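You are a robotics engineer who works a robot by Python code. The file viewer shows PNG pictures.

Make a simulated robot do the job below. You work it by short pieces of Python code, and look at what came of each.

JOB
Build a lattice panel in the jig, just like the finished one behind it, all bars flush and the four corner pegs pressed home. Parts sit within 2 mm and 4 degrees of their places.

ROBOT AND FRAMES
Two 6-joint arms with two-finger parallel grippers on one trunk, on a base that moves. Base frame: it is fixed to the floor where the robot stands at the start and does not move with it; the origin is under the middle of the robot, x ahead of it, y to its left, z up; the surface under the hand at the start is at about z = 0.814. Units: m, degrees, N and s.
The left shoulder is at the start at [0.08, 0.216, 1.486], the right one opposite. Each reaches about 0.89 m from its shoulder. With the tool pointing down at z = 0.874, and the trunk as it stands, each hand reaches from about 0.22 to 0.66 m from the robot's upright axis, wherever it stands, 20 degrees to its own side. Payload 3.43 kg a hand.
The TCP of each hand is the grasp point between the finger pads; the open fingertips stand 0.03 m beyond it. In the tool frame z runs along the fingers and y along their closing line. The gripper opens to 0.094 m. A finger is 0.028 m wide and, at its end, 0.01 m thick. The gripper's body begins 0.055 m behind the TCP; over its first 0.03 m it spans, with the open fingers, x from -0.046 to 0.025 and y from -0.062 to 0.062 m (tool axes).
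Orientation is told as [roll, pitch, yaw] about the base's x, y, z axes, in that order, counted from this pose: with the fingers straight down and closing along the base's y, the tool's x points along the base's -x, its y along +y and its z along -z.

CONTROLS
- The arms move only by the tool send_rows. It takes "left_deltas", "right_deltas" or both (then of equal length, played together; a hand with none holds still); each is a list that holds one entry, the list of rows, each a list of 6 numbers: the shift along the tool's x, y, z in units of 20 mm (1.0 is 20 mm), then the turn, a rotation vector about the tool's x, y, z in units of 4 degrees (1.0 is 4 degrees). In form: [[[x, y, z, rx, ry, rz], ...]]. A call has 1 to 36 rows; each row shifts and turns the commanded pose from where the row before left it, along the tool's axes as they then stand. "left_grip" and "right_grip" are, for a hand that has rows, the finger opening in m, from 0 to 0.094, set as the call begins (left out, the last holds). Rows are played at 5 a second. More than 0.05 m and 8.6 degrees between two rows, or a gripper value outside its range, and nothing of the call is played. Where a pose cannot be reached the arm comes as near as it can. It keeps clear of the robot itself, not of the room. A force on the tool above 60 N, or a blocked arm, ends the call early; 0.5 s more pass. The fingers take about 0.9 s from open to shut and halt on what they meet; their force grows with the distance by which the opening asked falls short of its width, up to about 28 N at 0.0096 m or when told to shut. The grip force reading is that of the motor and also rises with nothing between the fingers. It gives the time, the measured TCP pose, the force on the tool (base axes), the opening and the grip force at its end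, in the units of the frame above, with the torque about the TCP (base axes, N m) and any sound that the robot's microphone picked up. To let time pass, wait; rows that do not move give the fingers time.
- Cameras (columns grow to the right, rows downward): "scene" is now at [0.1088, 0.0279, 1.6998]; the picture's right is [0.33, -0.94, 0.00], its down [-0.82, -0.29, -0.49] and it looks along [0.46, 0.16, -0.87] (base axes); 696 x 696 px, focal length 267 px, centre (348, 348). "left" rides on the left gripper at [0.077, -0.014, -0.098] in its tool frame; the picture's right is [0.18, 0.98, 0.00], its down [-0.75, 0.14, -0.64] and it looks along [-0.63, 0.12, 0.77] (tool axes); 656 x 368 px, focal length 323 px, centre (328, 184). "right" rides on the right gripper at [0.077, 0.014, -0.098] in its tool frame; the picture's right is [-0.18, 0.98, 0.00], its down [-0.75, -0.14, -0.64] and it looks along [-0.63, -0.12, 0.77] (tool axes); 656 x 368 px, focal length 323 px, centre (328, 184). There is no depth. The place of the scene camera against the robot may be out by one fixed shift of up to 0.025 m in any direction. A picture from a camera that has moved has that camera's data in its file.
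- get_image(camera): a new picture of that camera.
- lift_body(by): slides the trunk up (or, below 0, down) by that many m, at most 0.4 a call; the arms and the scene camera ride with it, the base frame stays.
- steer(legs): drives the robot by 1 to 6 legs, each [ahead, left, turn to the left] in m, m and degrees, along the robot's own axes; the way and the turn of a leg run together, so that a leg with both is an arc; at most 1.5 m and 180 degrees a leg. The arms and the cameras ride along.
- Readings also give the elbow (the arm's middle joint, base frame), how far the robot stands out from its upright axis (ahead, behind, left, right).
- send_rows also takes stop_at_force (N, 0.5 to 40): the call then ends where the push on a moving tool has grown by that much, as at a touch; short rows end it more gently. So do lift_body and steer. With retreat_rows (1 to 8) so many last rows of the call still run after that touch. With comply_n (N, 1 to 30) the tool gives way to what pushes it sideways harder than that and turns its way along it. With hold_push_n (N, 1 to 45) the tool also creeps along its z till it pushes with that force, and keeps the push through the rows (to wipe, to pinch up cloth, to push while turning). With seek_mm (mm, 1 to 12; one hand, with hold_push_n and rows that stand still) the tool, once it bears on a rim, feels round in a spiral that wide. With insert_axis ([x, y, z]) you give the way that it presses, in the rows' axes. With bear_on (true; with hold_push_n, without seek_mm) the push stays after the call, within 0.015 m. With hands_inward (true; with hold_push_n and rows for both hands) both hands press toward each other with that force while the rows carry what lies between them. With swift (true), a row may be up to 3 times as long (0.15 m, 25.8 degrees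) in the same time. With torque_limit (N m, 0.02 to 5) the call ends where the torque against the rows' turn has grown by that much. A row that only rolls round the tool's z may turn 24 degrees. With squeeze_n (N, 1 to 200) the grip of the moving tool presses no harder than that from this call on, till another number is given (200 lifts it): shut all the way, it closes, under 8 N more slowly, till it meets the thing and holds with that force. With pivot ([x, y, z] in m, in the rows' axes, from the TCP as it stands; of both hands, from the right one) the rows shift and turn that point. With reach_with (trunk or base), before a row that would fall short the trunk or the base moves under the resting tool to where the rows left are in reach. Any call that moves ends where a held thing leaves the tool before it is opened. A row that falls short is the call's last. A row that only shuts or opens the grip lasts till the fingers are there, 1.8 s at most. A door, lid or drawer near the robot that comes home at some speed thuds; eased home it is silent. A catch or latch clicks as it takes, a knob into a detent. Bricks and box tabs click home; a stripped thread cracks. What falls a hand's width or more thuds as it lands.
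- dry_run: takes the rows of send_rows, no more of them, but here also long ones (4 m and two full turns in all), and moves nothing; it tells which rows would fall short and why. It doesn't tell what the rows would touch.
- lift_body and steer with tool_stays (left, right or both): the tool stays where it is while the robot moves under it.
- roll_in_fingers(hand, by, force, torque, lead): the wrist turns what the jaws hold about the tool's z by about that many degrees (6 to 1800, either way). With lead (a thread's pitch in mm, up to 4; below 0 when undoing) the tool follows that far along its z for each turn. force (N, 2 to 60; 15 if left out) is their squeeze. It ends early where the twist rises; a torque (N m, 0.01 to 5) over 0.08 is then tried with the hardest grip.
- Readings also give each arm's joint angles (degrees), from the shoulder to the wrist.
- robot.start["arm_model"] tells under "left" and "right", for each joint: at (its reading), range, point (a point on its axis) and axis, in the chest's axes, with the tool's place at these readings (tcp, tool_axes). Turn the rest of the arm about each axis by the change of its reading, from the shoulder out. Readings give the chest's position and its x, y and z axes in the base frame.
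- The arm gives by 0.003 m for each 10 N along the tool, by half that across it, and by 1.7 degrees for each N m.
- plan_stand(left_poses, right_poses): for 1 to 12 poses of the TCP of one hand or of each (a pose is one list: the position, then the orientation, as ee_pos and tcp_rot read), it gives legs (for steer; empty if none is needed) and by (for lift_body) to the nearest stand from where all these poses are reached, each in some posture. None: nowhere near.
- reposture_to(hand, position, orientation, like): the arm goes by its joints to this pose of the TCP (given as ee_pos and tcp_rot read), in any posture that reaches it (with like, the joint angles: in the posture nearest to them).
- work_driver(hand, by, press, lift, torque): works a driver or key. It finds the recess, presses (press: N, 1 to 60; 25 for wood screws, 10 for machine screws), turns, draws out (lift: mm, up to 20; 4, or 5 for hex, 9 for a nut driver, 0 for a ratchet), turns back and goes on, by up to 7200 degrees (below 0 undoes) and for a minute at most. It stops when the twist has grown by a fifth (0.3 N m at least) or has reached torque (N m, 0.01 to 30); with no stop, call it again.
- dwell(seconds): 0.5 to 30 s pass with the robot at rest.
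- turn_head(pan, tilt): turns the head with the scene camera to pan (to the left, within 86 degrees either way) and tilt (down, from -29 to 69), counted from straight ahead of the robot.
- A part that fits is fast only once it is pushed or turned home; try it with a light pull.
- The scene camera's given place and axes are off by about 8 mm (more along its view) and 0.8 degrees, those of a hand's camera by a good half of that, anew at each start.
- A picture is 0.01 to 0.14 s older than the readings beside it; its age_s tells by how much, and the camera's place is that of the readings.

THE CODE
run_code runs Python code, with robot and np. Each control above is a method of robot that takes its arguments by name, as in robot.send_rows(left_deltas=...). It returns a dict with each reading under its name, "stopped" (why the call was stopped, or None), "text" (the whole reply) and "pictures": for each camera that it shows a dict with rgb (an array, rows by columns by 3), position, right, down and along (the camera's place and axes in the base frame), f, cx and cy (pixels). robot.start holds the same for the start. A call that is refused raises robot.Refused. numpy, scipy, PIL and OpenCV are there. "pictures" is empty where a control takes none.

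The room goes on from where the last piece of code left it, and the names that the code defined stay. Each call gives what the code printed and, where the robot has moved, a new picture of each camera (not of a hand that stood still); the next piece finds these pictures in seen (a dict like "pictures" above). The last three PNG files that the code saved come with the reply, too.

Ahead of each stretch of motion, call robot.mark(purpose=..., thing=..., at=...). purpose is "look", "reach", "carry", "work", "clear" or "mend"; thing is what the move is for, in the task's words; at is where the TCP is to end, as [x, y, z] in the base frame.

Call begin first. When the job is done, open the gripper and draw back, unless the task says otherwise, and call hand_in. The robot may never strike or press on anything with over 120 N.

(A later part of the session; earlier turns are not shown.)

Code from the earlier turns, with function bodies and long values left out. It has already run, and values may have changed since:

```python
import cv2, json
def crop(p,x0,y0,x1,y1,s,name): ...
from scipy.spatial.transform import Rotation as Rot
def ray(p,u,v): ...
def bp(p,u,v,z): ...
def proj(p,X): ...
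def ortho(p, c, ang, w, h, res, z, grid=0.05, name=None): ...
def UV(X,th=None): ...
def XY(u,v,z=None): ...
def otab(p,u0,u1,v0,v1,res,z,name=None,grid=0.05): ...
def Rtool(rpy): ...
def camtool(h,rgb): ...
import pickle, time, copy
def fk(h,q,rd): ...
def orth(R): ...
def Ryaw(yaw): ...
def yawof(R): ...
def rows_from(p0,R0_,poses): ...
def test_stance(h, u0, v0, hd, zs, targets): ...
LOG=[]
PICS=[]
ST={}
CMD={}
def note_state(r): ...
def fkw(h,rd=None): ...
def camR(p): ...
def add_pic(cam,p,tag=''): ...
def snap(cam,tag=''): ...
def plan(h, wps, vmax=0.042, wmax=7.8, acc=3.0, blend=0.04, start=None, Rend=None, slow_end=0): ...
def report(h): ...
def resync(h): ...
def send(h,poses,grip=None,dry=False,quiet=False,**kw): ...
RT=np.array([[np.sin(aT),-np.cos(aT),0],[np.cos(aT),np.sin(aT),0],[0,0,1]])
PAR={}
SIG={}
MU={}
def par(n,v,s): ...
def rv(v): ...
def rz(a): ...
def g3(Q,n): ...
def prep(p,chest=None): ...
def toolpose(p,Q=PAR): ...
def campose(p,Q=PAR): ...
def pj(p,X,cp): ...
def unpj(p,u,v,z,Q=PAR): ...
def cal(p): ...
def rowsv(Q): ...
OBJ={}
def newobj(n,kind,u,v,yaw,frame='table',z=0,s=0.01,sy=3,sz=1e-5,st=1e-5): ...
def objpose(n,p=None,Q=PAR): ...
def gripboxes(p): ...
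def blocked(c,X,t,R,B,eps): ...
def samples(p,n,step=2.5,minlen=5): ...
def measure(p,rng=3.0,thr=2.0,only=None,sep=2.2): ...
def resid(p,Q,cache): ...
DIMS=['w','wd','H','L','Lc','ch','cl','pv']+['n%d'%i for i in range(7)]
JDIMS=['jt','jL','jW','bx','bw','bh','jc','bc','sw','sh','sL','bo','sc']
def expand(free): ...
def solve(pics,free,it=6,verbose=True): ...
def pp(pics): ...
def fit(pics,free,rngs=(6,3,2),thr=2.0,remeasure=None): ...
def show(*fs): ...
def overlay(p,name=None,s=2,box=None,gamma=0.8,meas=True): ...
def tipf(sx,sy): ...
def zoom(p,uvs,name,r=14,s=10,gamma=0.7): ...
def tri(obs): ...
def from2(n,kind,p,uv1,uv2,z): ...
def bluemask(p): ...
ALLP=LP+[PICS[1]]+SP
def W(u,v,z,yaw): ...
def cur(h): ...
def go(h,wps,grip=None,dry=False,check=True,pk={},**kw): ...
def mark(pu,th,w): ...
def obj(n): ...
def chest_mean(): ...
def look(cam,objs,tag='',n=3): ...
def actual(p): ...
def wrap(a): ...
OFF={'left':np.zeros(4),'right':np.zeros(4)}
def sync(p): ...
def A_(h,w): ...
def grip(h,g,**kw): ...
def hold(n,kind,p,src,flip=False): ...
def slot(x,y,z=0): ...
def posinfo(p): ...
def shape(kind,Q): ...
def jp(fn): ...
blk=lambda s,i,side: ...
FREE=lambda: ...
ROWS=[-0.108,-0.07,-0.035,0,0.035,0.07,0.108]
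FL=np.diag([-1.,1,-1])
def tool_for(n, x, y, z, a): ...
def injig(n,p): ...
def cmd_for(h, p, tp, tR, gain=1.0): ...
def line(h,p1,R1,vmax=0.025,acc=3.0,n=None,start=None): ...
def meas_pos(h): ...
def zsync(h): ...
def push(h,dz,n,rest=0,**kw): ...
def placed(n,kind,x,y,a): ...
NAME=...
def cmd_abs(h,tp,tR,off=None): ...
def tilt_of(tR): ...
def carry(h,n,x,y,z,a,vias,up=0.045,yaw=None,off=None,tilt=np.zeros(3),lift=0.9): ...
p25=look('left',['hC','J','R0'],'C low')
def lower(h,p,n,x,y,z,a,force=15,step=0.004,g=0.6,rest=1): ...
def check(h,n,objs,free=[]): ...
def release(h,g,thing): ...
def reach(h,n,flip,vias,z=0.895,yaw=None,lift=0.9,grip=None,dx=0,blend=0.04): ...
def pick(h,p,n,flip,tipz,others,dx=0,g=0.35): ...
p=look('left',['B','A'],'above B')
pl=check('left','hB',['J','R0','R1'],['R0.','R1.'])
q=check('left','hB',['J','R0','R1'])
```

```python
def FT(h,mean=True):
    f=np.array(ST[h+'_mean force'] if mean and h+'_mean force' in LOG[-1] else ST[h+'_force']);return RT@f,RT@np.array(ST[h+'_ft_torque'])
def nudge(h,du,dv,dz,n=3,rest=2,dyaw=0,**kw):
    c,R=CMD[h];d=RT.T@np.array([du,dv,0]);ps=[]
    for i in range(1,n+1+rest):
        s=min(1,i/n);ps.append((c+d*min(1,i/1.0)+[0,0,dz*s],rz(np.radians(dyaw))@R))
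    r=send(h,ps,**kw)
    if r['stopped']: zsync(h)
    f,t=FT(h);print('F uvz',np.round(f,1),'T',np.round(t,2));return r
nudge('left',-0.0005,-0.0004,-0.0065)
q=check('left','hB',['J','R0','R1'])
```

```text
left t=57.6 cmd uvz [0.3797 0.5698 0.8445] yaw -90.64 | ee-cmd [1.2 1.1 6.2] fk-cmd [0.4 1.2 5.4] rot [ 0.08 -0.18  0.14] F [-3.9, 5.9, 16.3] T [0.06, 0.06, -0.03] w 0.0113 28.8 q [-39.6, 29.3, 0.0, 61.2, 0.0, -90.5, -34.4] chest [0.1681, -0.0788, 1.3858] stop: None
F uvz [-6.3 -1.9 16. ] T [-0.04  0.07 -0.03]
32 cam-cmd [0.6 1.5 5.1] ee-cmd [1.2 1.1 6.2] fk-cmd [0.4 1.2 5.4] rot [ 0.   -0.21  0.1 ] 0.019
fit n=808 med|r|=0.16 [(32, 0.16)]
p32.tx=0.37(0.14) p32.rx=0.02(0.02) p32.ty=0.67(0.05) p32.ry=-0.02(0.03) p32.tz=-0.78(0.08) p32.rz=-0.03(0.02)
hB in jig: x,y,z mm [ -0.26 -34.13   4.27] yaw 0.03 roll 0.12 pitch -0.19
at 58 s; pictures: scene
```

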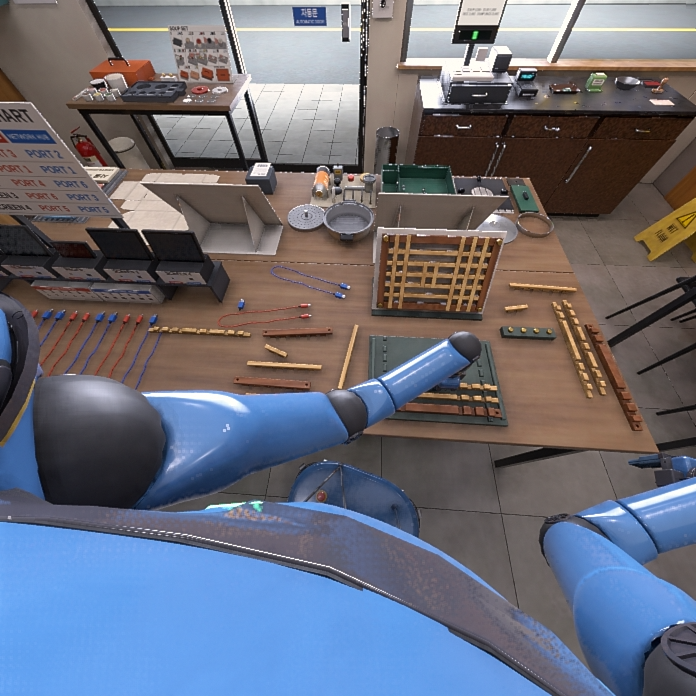

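```python
def rehold(n,q,new=None,s=0.002):
    new=new or n+'_%d'%q['id'];OBJ[new]=dict(OBJ[n])
    for k in 'xyzabc': par(new+'.'+k,PAR[n+'.'+k],dict(x=s,z=s,y=0.0003,a=np.radians(0.3),b=np.radians(1),c=np.radians(0.2))[k])
    q['objs']=[new if o==n else o for o in q['objs']];q['meas'].pop(n,None);return new
n2=rehold('hB',q);fit([q],pp([q])+[n2+'.'],rngs=(4,2));show('hB.',n2+'.');injig(n2,q)
overlay(q,'a.png',s=3,box=(100,0,560,300))
s=look('scene',['J','R0','R1']);crop(s,360,350,520,435,8,'b.png')
```

```text
fit n=812 med|r|=0.14 [(32, 0.14)]
hB.x=-1.86(0.13) hB.y=-0.10(0.05) hB.z=-31.98(0.18) hB.a=-0.02(0.05) hB.b=-0.01(0.12) hB.c=-0.00(0.10)
hB_32.x=-2.02(0.18) hB_32.y=-0.17(0.07) hB_32.z=-31.56(0.24) hB_32.a=-0.02(0.05) hB_32.b=-0.51(0.17) hB_32.c=-0.04(0.17)
hB_32 in jig: x,y,z mm [ -0.42 -34.2    4.69] yaw 0.02 roll 0.07 pitch -0.68
at 58 s; pictures: a.png, b.png
```

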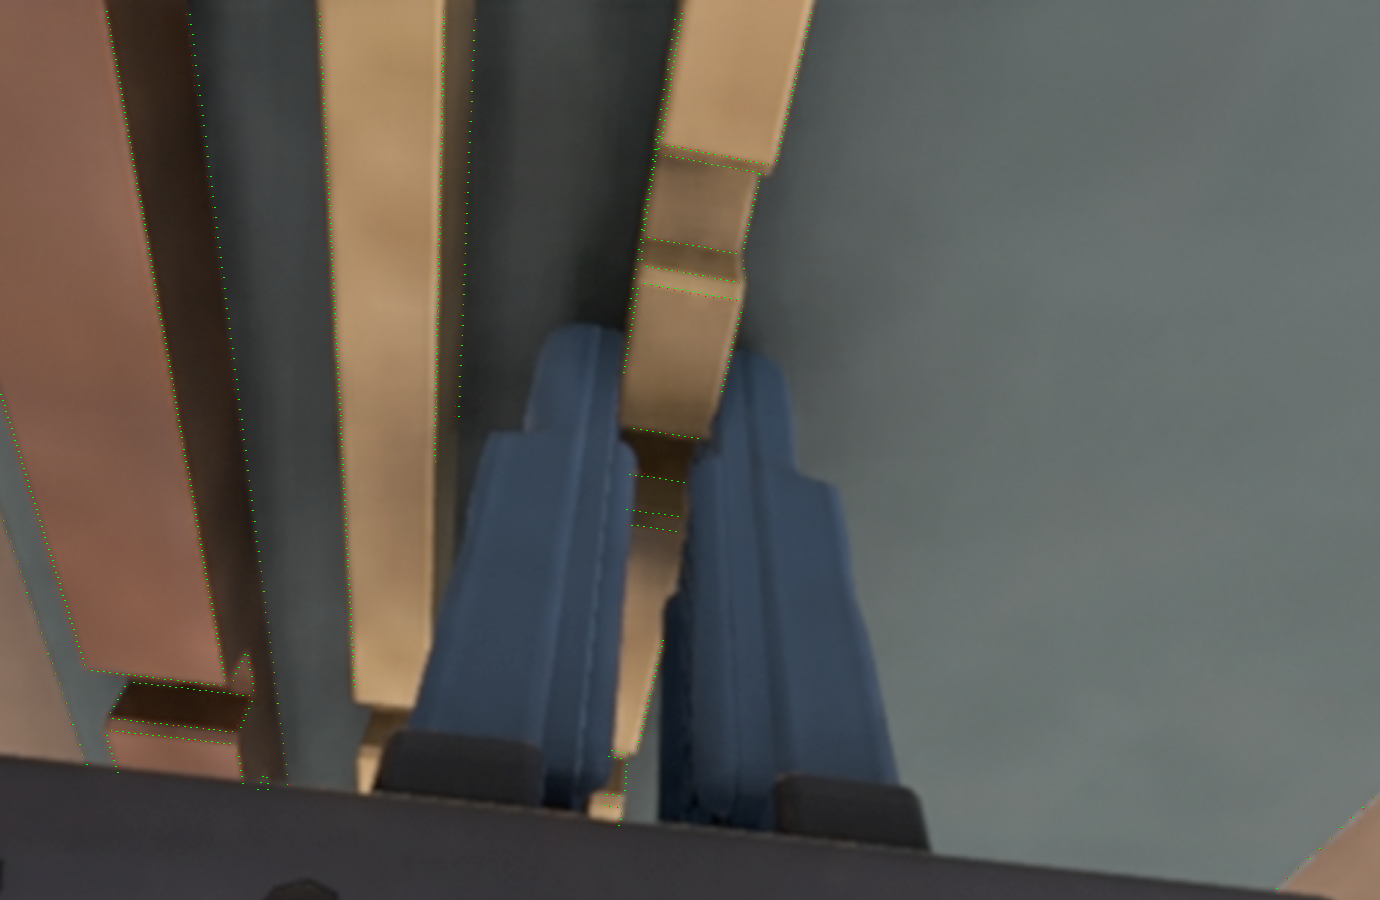

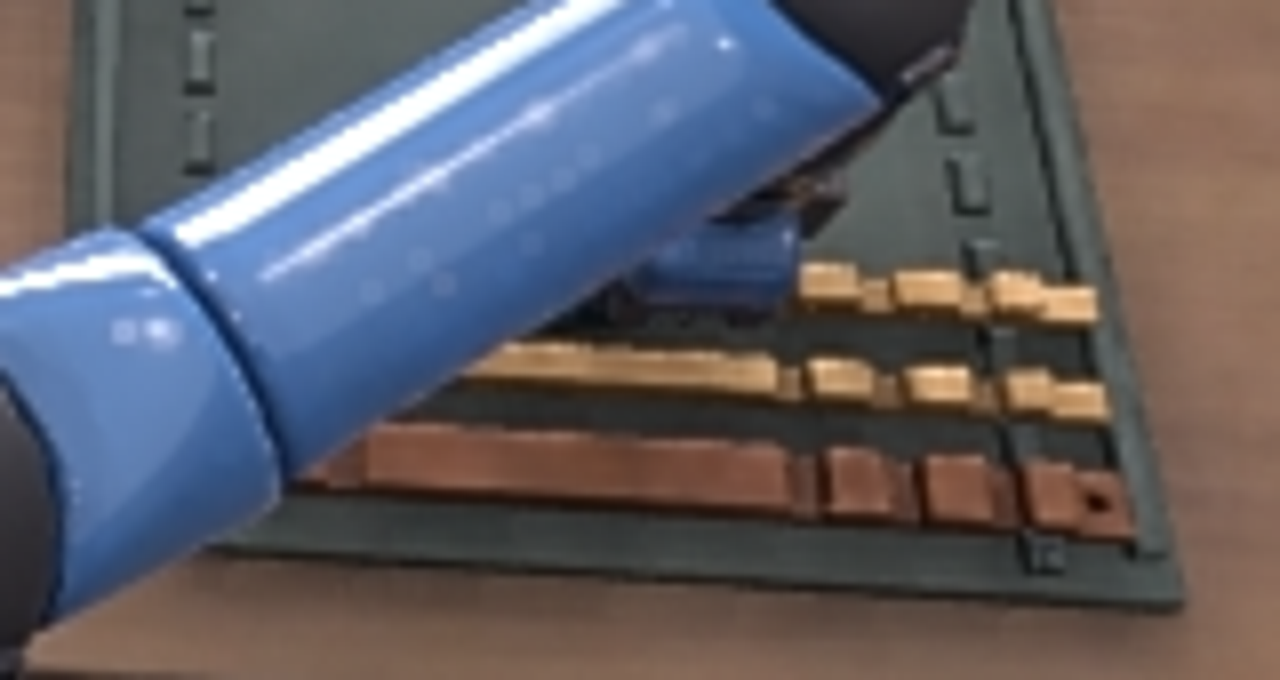

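```python
nudge('left',-0.0006,-0.0013,0.0005,n=1,rest=3)
q=check('left',n2,['J','R0','R1'])
```

```text
left t=58.5 cmd uvz [0.3791 0.5685 0.845 ] yaw -90.64 | ee-cmd [2.6 0.9 5.7] fk-cmd [1.9 0.9 4.8] rot [ 0.07 -0.18  0.13] F [-4.2, 6.1, 16.5] T [0.08, 0.08, -0.03] w 0.0113 28.5 q [-39.6, 29.3, 0.0, 61.2, 0.0, -90.5, -34.4] chest [0.1681, -0.0788, 1.3857] stop: None
F uvz [-6.8 -1.6 16.1] T [-0.05  0.1  -0.03]
34 cam-cmd [2.  1.3 4.6] ee-cmd [2.6 0.9 5.7] fk-cmd [1.9 0.9 4.8] rot [ 0.02 -0.22  0.12] 0.049
fit n=808 med|r|=0.15 [(34, 0.15)]
p34.tx=0.38(0.14) p34.rx=0.01(0.02) p34.ty=0.72(0.05) p34.ry=-0.02(0.03) p34.tz=-0.82(0.08) p34.rz=-0.03(0.02)
hB_32 in jig: x,y,z mm [ -0.45 -34.17   4.63] yaw 0.04 roll 0.09 pitch -0.67
at 59 s; pictures: scene
```

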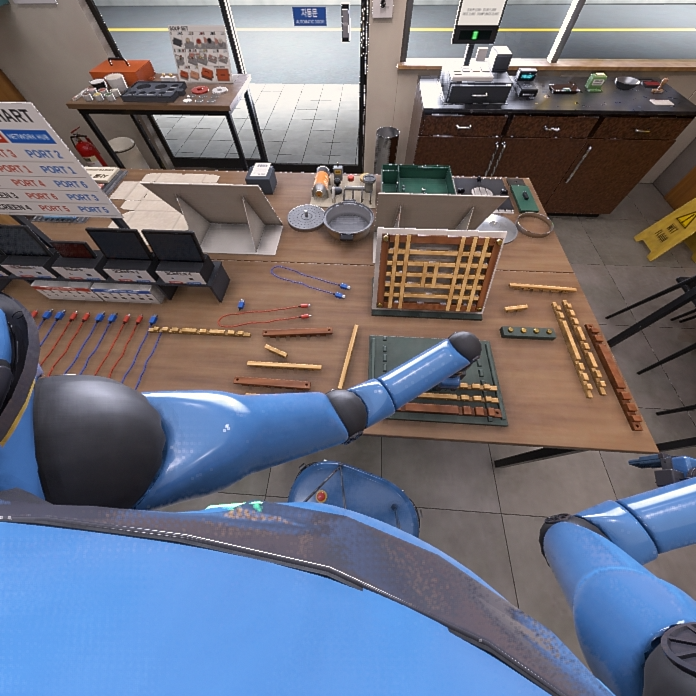

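```python
release('left',0.026,'long bar with middle notches');report('left')
placed('R2','mid',0,ROWS[2],0)
def loosen(n,on=True):
    SIG[n+'.z']=0.004 if on else 1e-5;SIG[n+'.b']=np.radians(1.5) if on else 1e-5;SIG[n+'.c']=np.radians(3) if on else 1e-5
    if not on:
        for k in 'zbc': PAR[n+'.'+k]=MU[n+'.'+k]
loosen('R2');PAR['R2.z']=0.002
q=look('left',['J','R0','R1','R2'],'R2 released');posinfo(q)
fit([q],pp([q])+['R2.'],rngs=(6,4,2));show(*pp([q]),'R2.')
overlay(q,'a.png',s=3,box=(100,0,560,300))
```

```text
left t=60.3 cmd uvz [0.3791 0.5685 0.845 ] yaw -90.64 | ee-cmd [3.1 0.9 5.7] fk-cmd [2.8 0.8 4.5] rot [-0.01  0.06  0.13] F [1.1, 0.6, -0.6] T [0.01, -0.01, 0.03] w 0.0265 0.0 q [-39.5, 29.1, 0.0, 61.8, 0.2, -90.9, -34.5] chest [0.1706, -0.0802, 1.385] stop: None
35 cam-cmd [1.  0.1 4.2] ee-cmd [3.1 0.9 5.7] fk-cmd [2.8 0.8 4.5] rot [-0.03  0.07  0.16] 0.019
fit n=798 med|r|=0.16 [(35, 0.16)]
p35.tx=0.12(0.13) p35.rx=0.00(0.02) p35.ty=0.63(0.05) p35.ry=-0.02(0.03) p35.tz=-0.63(0.07) p35.rz=-0.05(0.02)
R2.x=-1.07(0.22) R2.y=-34.12(0.09) R2.z=1.57(0.28) R2.a=0.07(0.05) R2.b=0.44(0.16) R2.c=0.25(0.28)
at 60 s; pictures: scene, left, a.png
```

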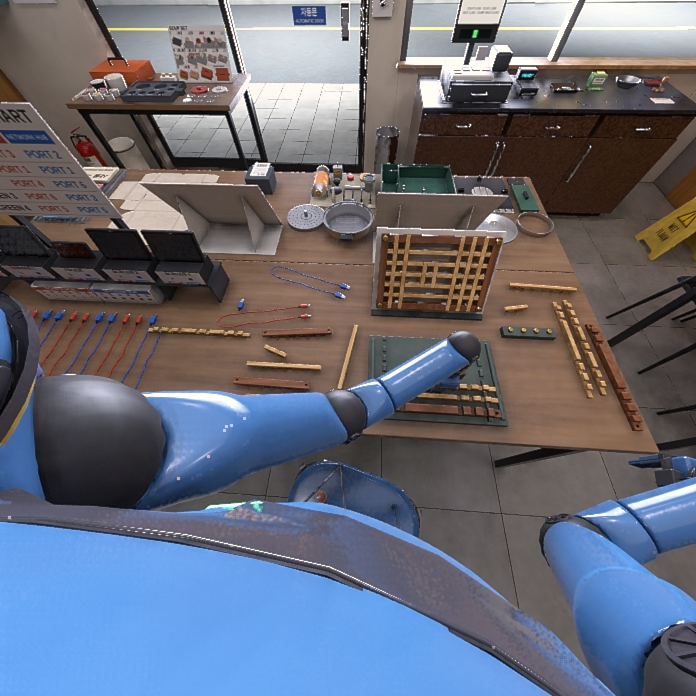

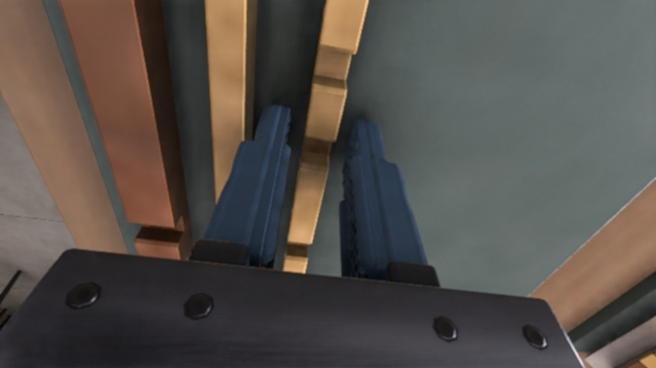

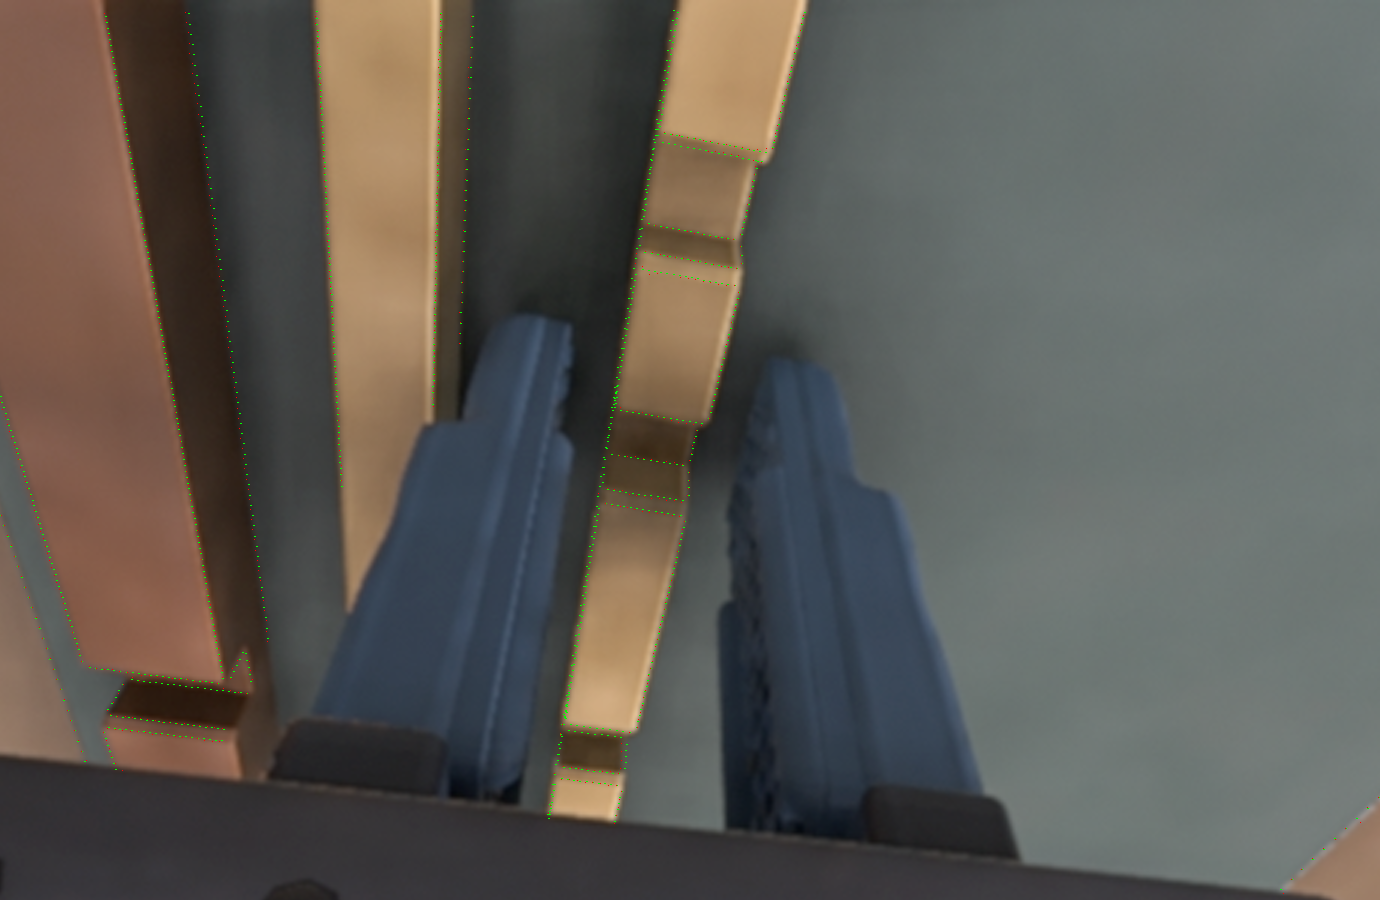

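```python
q35=q
JP=[PICS[i] for i in(20,26,30)]+[q35]
for x in JP:
    if x not in ALLP: ALLP.append(x)
```

```text
Traceback (most recent call last):
  File "code35", line 5, in <module>
    if x not in ALLP: ALLP.append(x)
       ^^^^^^^^^^^^^
ValueError: The truth value of an array with more than one element is ambiguous. Use a.any() or a.all()
at 60 s; pictures: none, as the robot has not moved
```

```python
def addp(*ps):
    for x in ps:
        if x['id'] not in [y['id'] for y in ALLP]: ALLP.append(x)
addp(*[PICS[i] for i in(20,26,30,35)])
print([x['id'] for x in ALLP])
t0=time.time()
fit(ALLP,FREE(),rngs=(2,),remeasure=[x for x in ALLP if x['id']>=19]);print(time.time()-t0)
show(DIMS+['zt'],JDIMS,'left.','J.','R0.','R1.','R2.',*pp([PICS[i] for i in(19,20,26,30,35)]))
sv=dict(PAR)
loosen('R0');loosen('R1')
solve([PICS[i] for i in(26,30,35)],['R0.','R1.','R2.']);show('R0.','R1.','R2.')
loosen('R0',False);loosen('R1',False);PAR.update(sv)
```

```text
[2, 12, 15, 1, 4, 11, 14, 17, 18, 19, 23, 25, 26, 28, 29, 30, 20, 35]
fit n=12784 med|r|=0.20 [(14, 0.29), (17, 0.19), (18, 0.23), (19, 0.33), (23, 0.12), (25, 0.18), (26, 0.23), (28, 0.23), (29, 0.18), (30, 0.15), (20, 0.16), (35, 0.15)]
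11.208671808242798
w=12.28(0.02) wd=22.07(0.04) H=19.92(0.04) L=360.02(0.09) Lc=238.05(0.09) ch=1.51(0.02) cl=0.25(0.03) pv=35.03(0.05) n0=-133.97(0.07) n1=-98.95(0.07) n2=-34.98(0.06) n3=0.03(0.05) n4=63.99(0.05) n5=98.97(0.05) n6=134.01(0.07) zt=801.04(0.29)
jt=11.96(0.09) jL=399.99(0.10) jW=277.99(0.09) bx=149.07(0.08) bw=11.19(0.16) bh=7.77(0.10) jc=0.73(0.10) bc=1.86(0.06) sw=9.44(0.15) sh=6.87(0.12) sL=246.54(0.78) bo=12.01(0.30) sc=1.36(0.14)
left.tx=0.08(0.15) left.rx=-0.05(0.03) left.ty=4.44(0.10) left.ry=-0.18(0.02) left.tz=5.07(0.27) left.rz=0.17(0.02)
J.x=377.92(0.23) J.y=605.08(0.20) J.z=0.56(0.15) J.a=-0.63(0.03)
R0.x=0.91(0.30) R0.y=-107.98(0.08) R0.a=-0.06(0.05)
R1.x=0.00(0.60) R1.y=-69.84(0.09) R1.a=0.01(0.08)
R2.x=-0.72(0.33) R2.y=-34.08(0.12) R2.z=1.38(0.31) R2.a=0.09(0.06) R2.b=0.43(0.17) R2.c=0.23(0.28)
p19.tx=-0.46(0.30) p19.rx=-0.01(0.03) p19.ty=-0.41(0.21) p19.ry=0.01(0.03) p19.tz=-0.59(0.23) p19.rz=0.00(0.03)
p20.tx=-0.00(0.40) p20.rx=-0.01(0.03) p20.ty=-0.33(0.22) p20.ry=0.00(0.03) p20.tz=-0.39(0.22) p20.rz=-0.00(0.03)
p26.tx=-0.19(0.26) p26.rx=0.02(0.03) p26.ty=0.63(0.19) p26.ry=0.01(0.03) p26.tz=-0.42(0.18) p26.rz=0.02(0.03)
p30.tx=-0.15(0.24) p30.rx=0.01(0.03) p30.ty=0.07(0.18) p30.ry=0.02(0.03) p30.tz=-0.70(0.16) p30.rz=0.02(0.03)
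p35.tx=0.27(0.24) p35.rx=-0.00(0.03) p35.ty=0.23(0.18) p35.ry=-0.02(0.03) p35.tz=-0.08(0.16) p35.rz=-0.04(0.03)
fit n=1987 med|r|=0.14 [(26, 0.23), (30, 0.11), (35, 0.13)]
R0.x=0.86(0.19) R0.y=-108.08(0.09) R0.z=0.11(0.14) R0.a=-0.08(0.05) R0.b=0.08(0.11) R0.c=-0.45(0.18)
R1.x=-0.00(0.60) R1.y=-69.91(0.12) R1.z=0.29(0.55) R1.a=0.00(0.13) R1.b=0.12(0.62) R1.c=-0.52(0.22)
R2.x=-0.72(0.18) R2.y=-34.08(0.08) R2.z=1.38(0.27) R2.a=0.09(0.04) R2.b=0.43(0.15) R2.c=0.23(0.28)
at 60 s; pictures: none, as the robot has not moved
```

```python
c=cur('left');w=(0.16,0.635,0.885,-90)
mark('look','left end of the long bar in the jig',w)
go('left',[(c[0],c[1],0.885,c[3]),w],pk=dict(blend=0.03))
q=look('left',['J','R0','R1','R2','X2'],'jig left end');posinfo(q)
fit([q],pp([q])+['R0.','R1.','R2.'],rngs=(4,3,2));show(*pp([q]),'R0.','R1.','R2.')
overlay(q,'a.png',s=5,box=(0,60,300,260));crop(q,0,60,300,260,5,'b.png')
```

```text
left t=62.7 cmd uvz [0.16  0.635 0.885] yaw -90.00 | ee-cmd [-0.6  2.7 -1.2] fk-cmd [ 0.8  1.5 -1.1] rot [ 0.15 -0.25 -0.05] F [0.1, 0.4, 0.4] T [-0.01, -0.01, 0.01] w 0.0265 0.1 q [-14.7, 10.6, 0.0, 95.6, -0.2, -106.0, -58.9] chest [0.1705, -0.0802, 1.385] stop: None
36 cam-cmd [-0.7  0.7 -1. ] ee-cmd [-0.6  2.7 -1.2] fk-cmd [ 0.8  1.5 -1.1] rot [ 0.11 -0.22 -0.05] 0.033
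fit n=1601 med|r|=0.28 [(36, 0.28)]
p36.tx=1.20(0.04) p36.rx=0.06(0.02) p36.ty=0.23(0.09) p36.ry=0.06(0.03) p36.tz=-0.53(0.06) p36.rz=0.02(0.02)
R0.x=0.68(0.07) R0.y=-107.81(0.20) R0.a=0.04(0.07)
R1.x=0.58(0.07) R1.y=-69.93(0.21) R1.a=0.01(0.08)
R2.x=-0.03(0.50) R2.y=-34.67(0.38) R2.z=2.19(1.38) R2.a=-0.07(0.12) R2.b=-0.61(0.52) R2.c=-1.15(0.61)
at 63 s; pictures: scene, left, a.png, b.png
```

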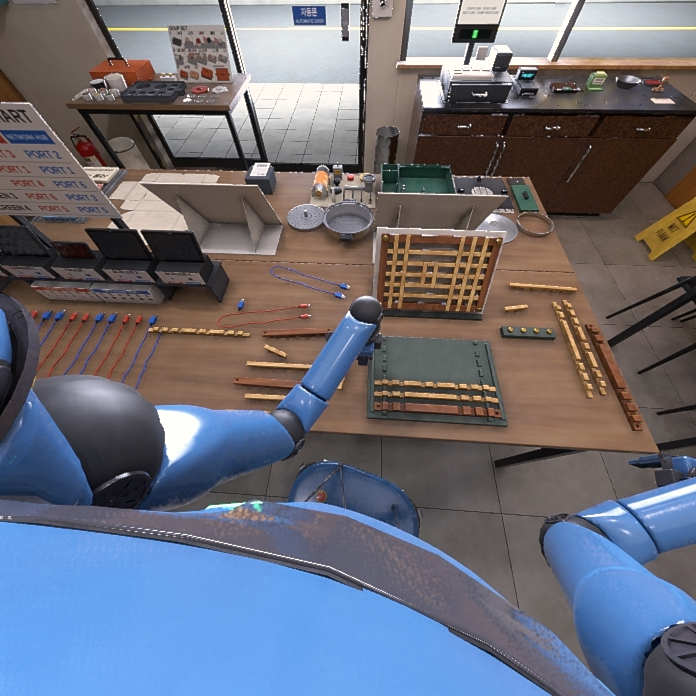

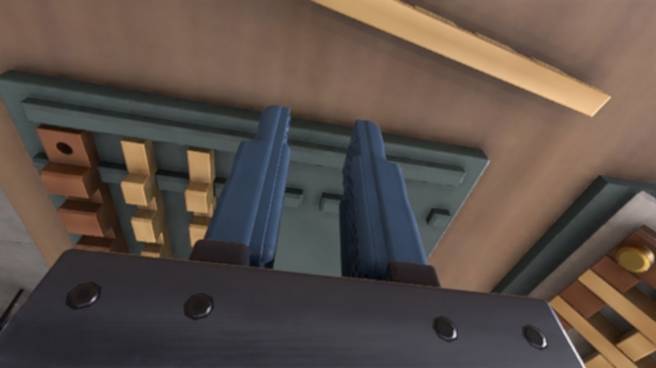

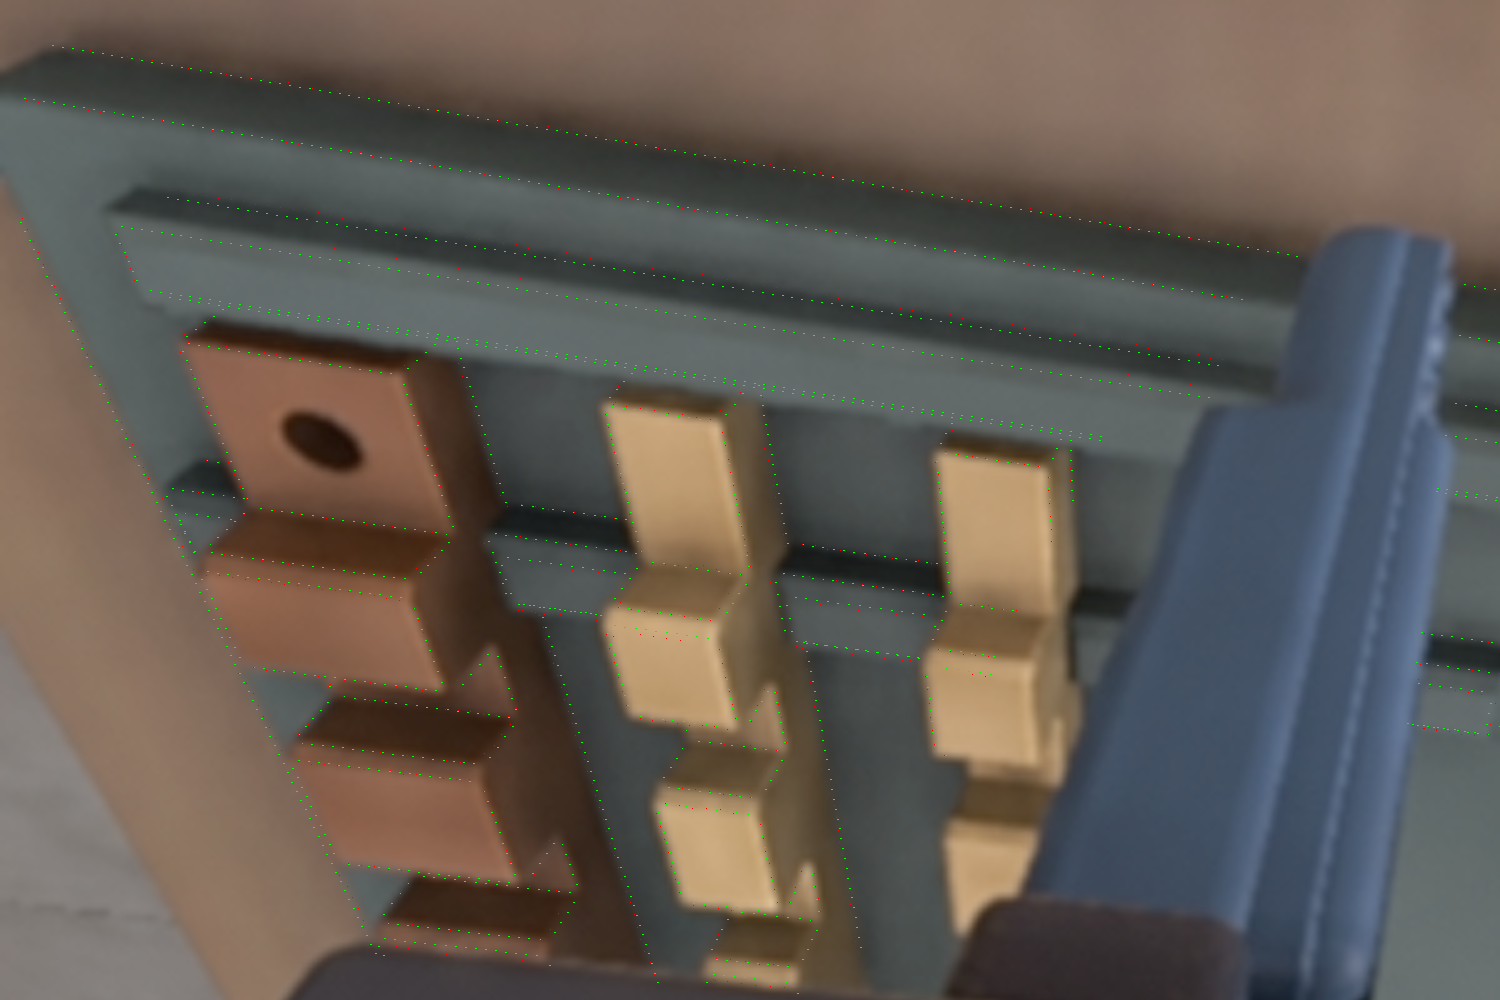

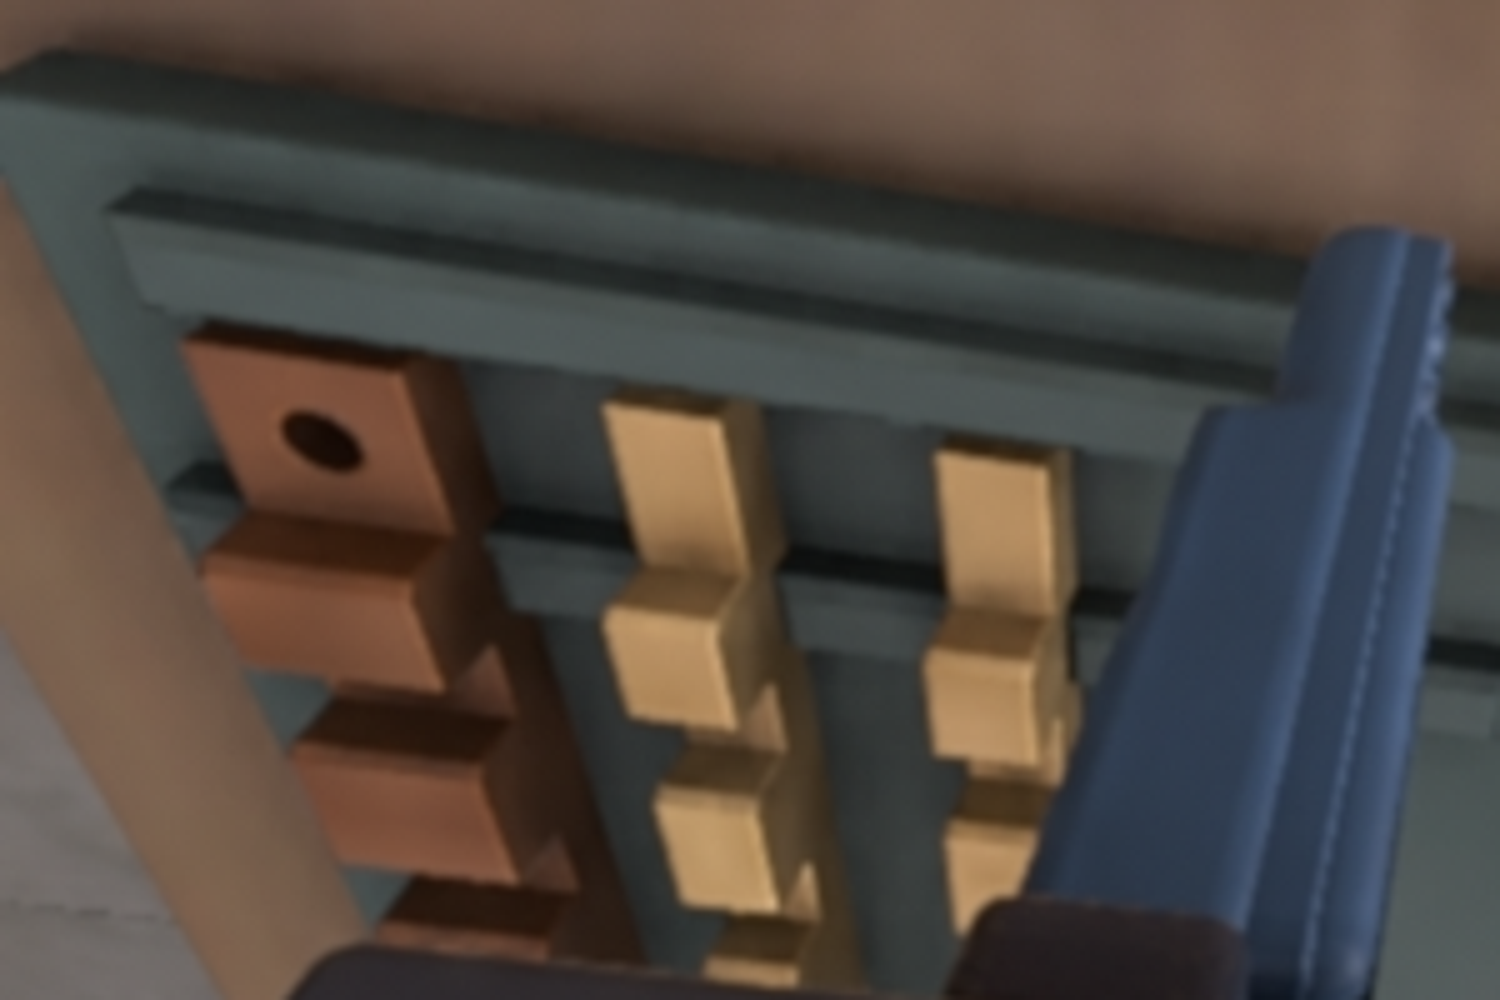

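```python
def gripboxes(p):
    w=p['st'][p['cam']+'_gripper_width']/2
    return np.array([[[-0.0142,w-0.0002,-0.06],[0.0142,w+0.008,0.0305]],[[-0.0142,-w-0.008,-0.06],[0.0142,-w+0.0002,0.0305]],
      [[-0.016,w-0.001,-0.06],[0.017,w+0.018,-0.043]],[[-0.016,-w-0.018,-0.06],[0.017,-w+0.001,-0.043]],
      [[-0.05,-0.068,-0.13],[0.017,0.068,-0.052]]])
def fingermask(p):
    a=cv2.GaussianBlur(p['rgb'],(0,0),0.8).astype(int);m=((a[...,2]-a[...,1]>7)&(a[...,2]-a[...,0]>14)).astype(np.uint8)
    m=cv2.morphologyEx(m,cv2.MORPH_CLOSE,np.ones((3,3),np.uint8));return cv2.dilate(m,cv2.getStructuringElement(cv2.MORPH_ELLIPSE,(7,7)))>0
def look(cam,objs,tag='',n=3):
    rs=[robot.get_image(camera=cam)['pictures'][cam] for _ in range(n)]
    d=dict(rs[-1]);d['rgb']=np.clip(np.round(np.mean([r['rgb'].astype(float) for r in rs],0)),0,255).astype(np.uint8)
    p=add_pic(cam,d,tag);prep(p,chest_mean() if cam!='scene' else None);p['objs']=list(objs)
    p['mask']=bluemask(p) if cam=='scene' else fingermask(p)
    return p
for x in ALLP+[q]:
    if x['cam']!='scene': x['mask']=fingermask(x)
loosen('R2',False);addp(q);q36=q
PAR['sh']=0.008;PAR['sc']=0.0008;PAR['sw']=0.010
fit(ALLP,FREE(),rngs=(2.5,2))
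show(DIMS+['zt'],JDIMS,'left.','J.','R0.','R1.','R2.',*pp([PICS[i] for i in(19,20,26,30,35,36)]))
overlay(q36,'c.png')
def ease(h,p1,R1):
    p0,R0_=CMD[h];w=Rot.from_matrix(R1@R0_.T).as_rotvec();n=max(3,int(np.ceil(np.linalg.norm(p1-p0)/0.014))+2);out=[]
    for t in np.linspace(0,1,n+1)[1:]:
        s=1-(1-t)**3*(1+3*t);s2=min(1,1.5*s);q=p0+(p1-p0)*s2;q[2]=p0[2]+(p1[2]-p0[2])*s;out.append((q,rv(w*s2)@R0_))
    return out
def pick(h,p,n,flip,tipz,others,dx=0,g=0.3):
    t,R=objpose(n);a=obj(n)[1]+(180 if flip else 0)
    tp=t+R@np.array([dx,0,0]);tp[2]=t[2]+tipz+0.03;tR=rz(np.radians(a))@FL
    c,Rc=cmd_for(h,p,tp,tR);w=cmd_abs(h,tp,tR);c2,y2=W(*w)
    c=g*c+(1-g)*c2;c[2]=c2[2];y=y2+g*wrap(yawof(Rc)-y2)
    send(h,ease(h,c,Ryaw(y)))
    grip(h,0.0)
    q=look(h,[n]+others,'grip '+n);posinfo(q)
    hold('h'+n,OBJ[n]['kind'],q,n)
    fit([q],pp([q])+['h'+n+'.'],rngs=(4,2));show(*pp([q]),'h'+n+'.')
    return q
reach('left','A',False,[],yaw=90,lift=None)
p=look('left',['A'],'above A');posinfo(p)
fit([p],pp([p]),rngs=(4,2));show(*pp([p]));addp(p)
q=pick('left',p,'A',False,0.005,[]);addp(q)
assert 0.009<ST['left_gripper_width']<0.013
overlay(p,'b.png')
carry('left','hA',0.0003,ROWS[3],0.013,0,[(-0.05,0.64,0.905,0)],yaw=-90,off=np.array([-0.0004,0.0005,0.0005,0]),tilt=np.radians([0.1,-0.1,0]),up=0.04)
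pl=check('left','hA',['J','R0','R1','R2']);addp(pl)
overlay(pl,'a.png')
```

```text
fit n=14756 med|r|=0.22 [(17, 0.2), (18, 0.23), (19, 0.36), (23, 0.12), (25, 0.18), (26, 0.26), (28, 0.23), (29, 0.18), (30, 0.14), (20, 0.23), (35, 0.17), (36, 0.22)]
w=12.27(0.02) wd=22.08(0.03) H=20.00(0.03) L=360.06(0.08) Lc=238.06(0.08) ch=1.52(0.01) cl=0.28(0.03) pv=35.06(0.04) n0=-133.93(0.06) n1=-98.92(0.06) n2=-35.05(0.05) n3=0.03(0.05) n4=64.03(0.05) n5=98.99(0.05) n6=134.03(0.07) zt=801.09(0.30)
jt=12.03(0.09) jL=400.09(0.09) jW=277.82(0.09) bx=148.92(0.06) bw=11.57(0.08) bh=8.03(0.06) jc=0.67(0.07) bc=1.98(0.05) sw=10.12(0.14) sh=6.54(0.11) sL=247.35(0.35) bo=11.98(0.27) sc=1.34(0.13)
left.tx=0.02(0.14) left.rx=-0.04(0.02) left.ty=4.32(0.09) left.ry=-0.13(0.02) left.tz=4.98(0.27) left.rz=0.18(0.02)
J.x=377.76(0.19) J.y=605.00(0.19) J.z=0.77(0.14) J.a=-0.63(0.03)
R0.x=0.53(0.10) R0.y=-107.92(0.07) R0.a=-0.01(0.03)
R1.x=0.49(0.10) R1.y=-69.91(0.07) R1.a=0.02(0.03)
R2.x=0.17(0.10) R2.y=-34.16(0.08) R2.a=0.10(0.03)
p19.tx=-0.60(0.27) p19.rx=-0.00(0.03) p19.ty=-0.49(0.20) p19.ry=0.01(0.03) p19.tz=-0.60(0.22) p19.rz=-0.00(0.03)
p20.tx=0.00(0.40) p20.rx=-0.01(0.03) p20.ty=0.17(0.20) p20.ry=0.01(0.03) p20.tz=-0.66(0.21) p20.rz=0.00(0.03)
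p26.tx=-0.30(0.22) p26.rx=0.02(0.03) p26.ty=0.53(0.18) p26.ry=0.01(0.03) p26.tz=-0.40(0.17) p26.rz=0.02(0.03)
p30.tx=-0.39(0.20) p30.rx=0.00(0.03) p30.ty=-0.11(0.17) p30.ry=0.02(0.03) p30.tz=-0.63(0.15) p30.rz=0.04(0.02)
p35.tx=0.27(0.18) p35.rx=0.01(0.02) p35.ty=-0.03(0.17) p35.ry=-0.01(0.03) p35.tz=-0.11(0.14) p35.rz=-0.03(0.02)
p36.tx=0.90(0.17) p36.rx=0.04(0.02) p36.ty=0.10(0.15) p36.ry=0.03(0.03) p36.tz=-0.23(0.14) p36.rz=0.01(0.02)
left t=68.4 cmd uvz [-0.4109  0.7341  0.8945] yaw 89.30 | ee-cmd [ 1.1  0.8 -1.5] fk-cmd [ 0.1  0.9 -1. ] rot [ 0.02 -0.51  0.18] F [0.3, 0.0, -0.4] T [-0.01, 0.0, 0.0] w 0.0265 0.0 q [54.4, 39.4, 0.0, 51.8, 0.4, -90.9, 51.6] chest [0.1704, -0.0801, 1.385] stop: None
37 cam-cmd [-0.2  1.6 -2.1] ee-cmd [ 1.1  0.8 -1.5] fk-cmd [ 0.1  0.9 -1. ] rot [-0.02 -0.34  0.19] 0.028
fit n=316 med|r|=0.27 [(37, 0.27)]
p37.tx=-0.19(0.06) p37.rx=-0.01(0.03) p37.ty=-1.02(0.05) p37.ry=0.02(0.03) p37.tz=0.75(0.13) p37.rz=0.03(0.02)
left t=69.8 cmd uvz [-0.4107  0.7344  0.8356] yaw 89.27 | ee-cmd [-0.4  3.  -1.3] fk-cmd [-1.4  1.  -1.1] rot [-0.06 -0.44  0.12] F [-0.7, -0.2, 0.8] T [-0.01, 0.02, 0.02] w 0.0265 0.0 q [54.5, 43.2, 0.0, 33.9, 0.4, -76.9, 51.3] chest [0.1706, -0.0799, 1.385] stop: None
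left t=70.6 cmd uvz [-0.4107  0.7344  0.8356] yaw 89.27 | ee-cmd [-0.1  3.1 -1.7] fk-cmd [-1.4  1.3 -1.4] rot [-0.21  0.03  0.15] F [-0.3, -0.4, -0.8] T [0.01, 0.02, 0.02] w 0.0116 27.4 q [54.4, 44.0, 0.0, 32.3, 0.1, -76.5, 51.5] chest [0.1705, -0.0799, 1.385] stop: None
38 cam-cmd [-1.   3.1 -2. ] ee-cmd [-0.1  3.1 -1.7] fk-cmd [-1.4  1.3 -1.4] rot [-0.15  0.04  0.17] 0.036
held hA [ -1.5   -0.62 -32.94] -0.03 [-0.08 -0.13 -0.  ]
fit n=170 med|r|=0.24 [(38, 0.24)]
p38.tx=0.00(0.40) p38.rx=0.00(0.03) p38.ty=-0.00(0.40) p38.ry=-0.00(0.03) p38.tz=0.00(0.40) p38.rz=0.00(0.03)
hA.x=-1.58(0.13) hA.y=-0.29(0.05) hA.z=-33.23(0.19) hA.a=-0.04(0.05) hA.b=0.16(0.12) hA.c=-0.01(0.10)
left t=76.6 cmd uvz [0.38   0.6048 0.8596] yaw -90.59 | ee-cmd [ 0.3  1.5 -1.7] fk-cmd [ 1.4  1.2 -1.8] rot [0.23 0.07 0.09] F [0.0, -0.2, -0.5] T [0.0, 0.02, 0.02] w 0.0116 27.9 q [-36.5, 33.4, 0.0, 56.0, 0.1, -89.5, -37.5] chest [0.1704, -0.0798, 1.385] stop: None
39 cam-cmd [ 0.1  1.7 -1.7] ee-cmd [ 0.3  1.5 -1.7] fk-cmd [ 1.4  1.2 -1.8] rot [0.14 0.1  0.16] 0.03
fit n=1146 med|r|=0.22 [(39, 0.22)]
p39.tx=0.27(0.04) p39.rx=-0.01(0.02) p39.ty=0.43(0.03) p39.ry=0.00(0.02) p39.tz=-0.54(0.05) p39.rz=-0.05(0.02)
hA in jig: x,y,z mm [-0.23  1.   10.19] yaw 0.11 roll -0.19 pitch 0.10
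at 77 s; pictures: scene, left, c.png, b.png, a.png
```

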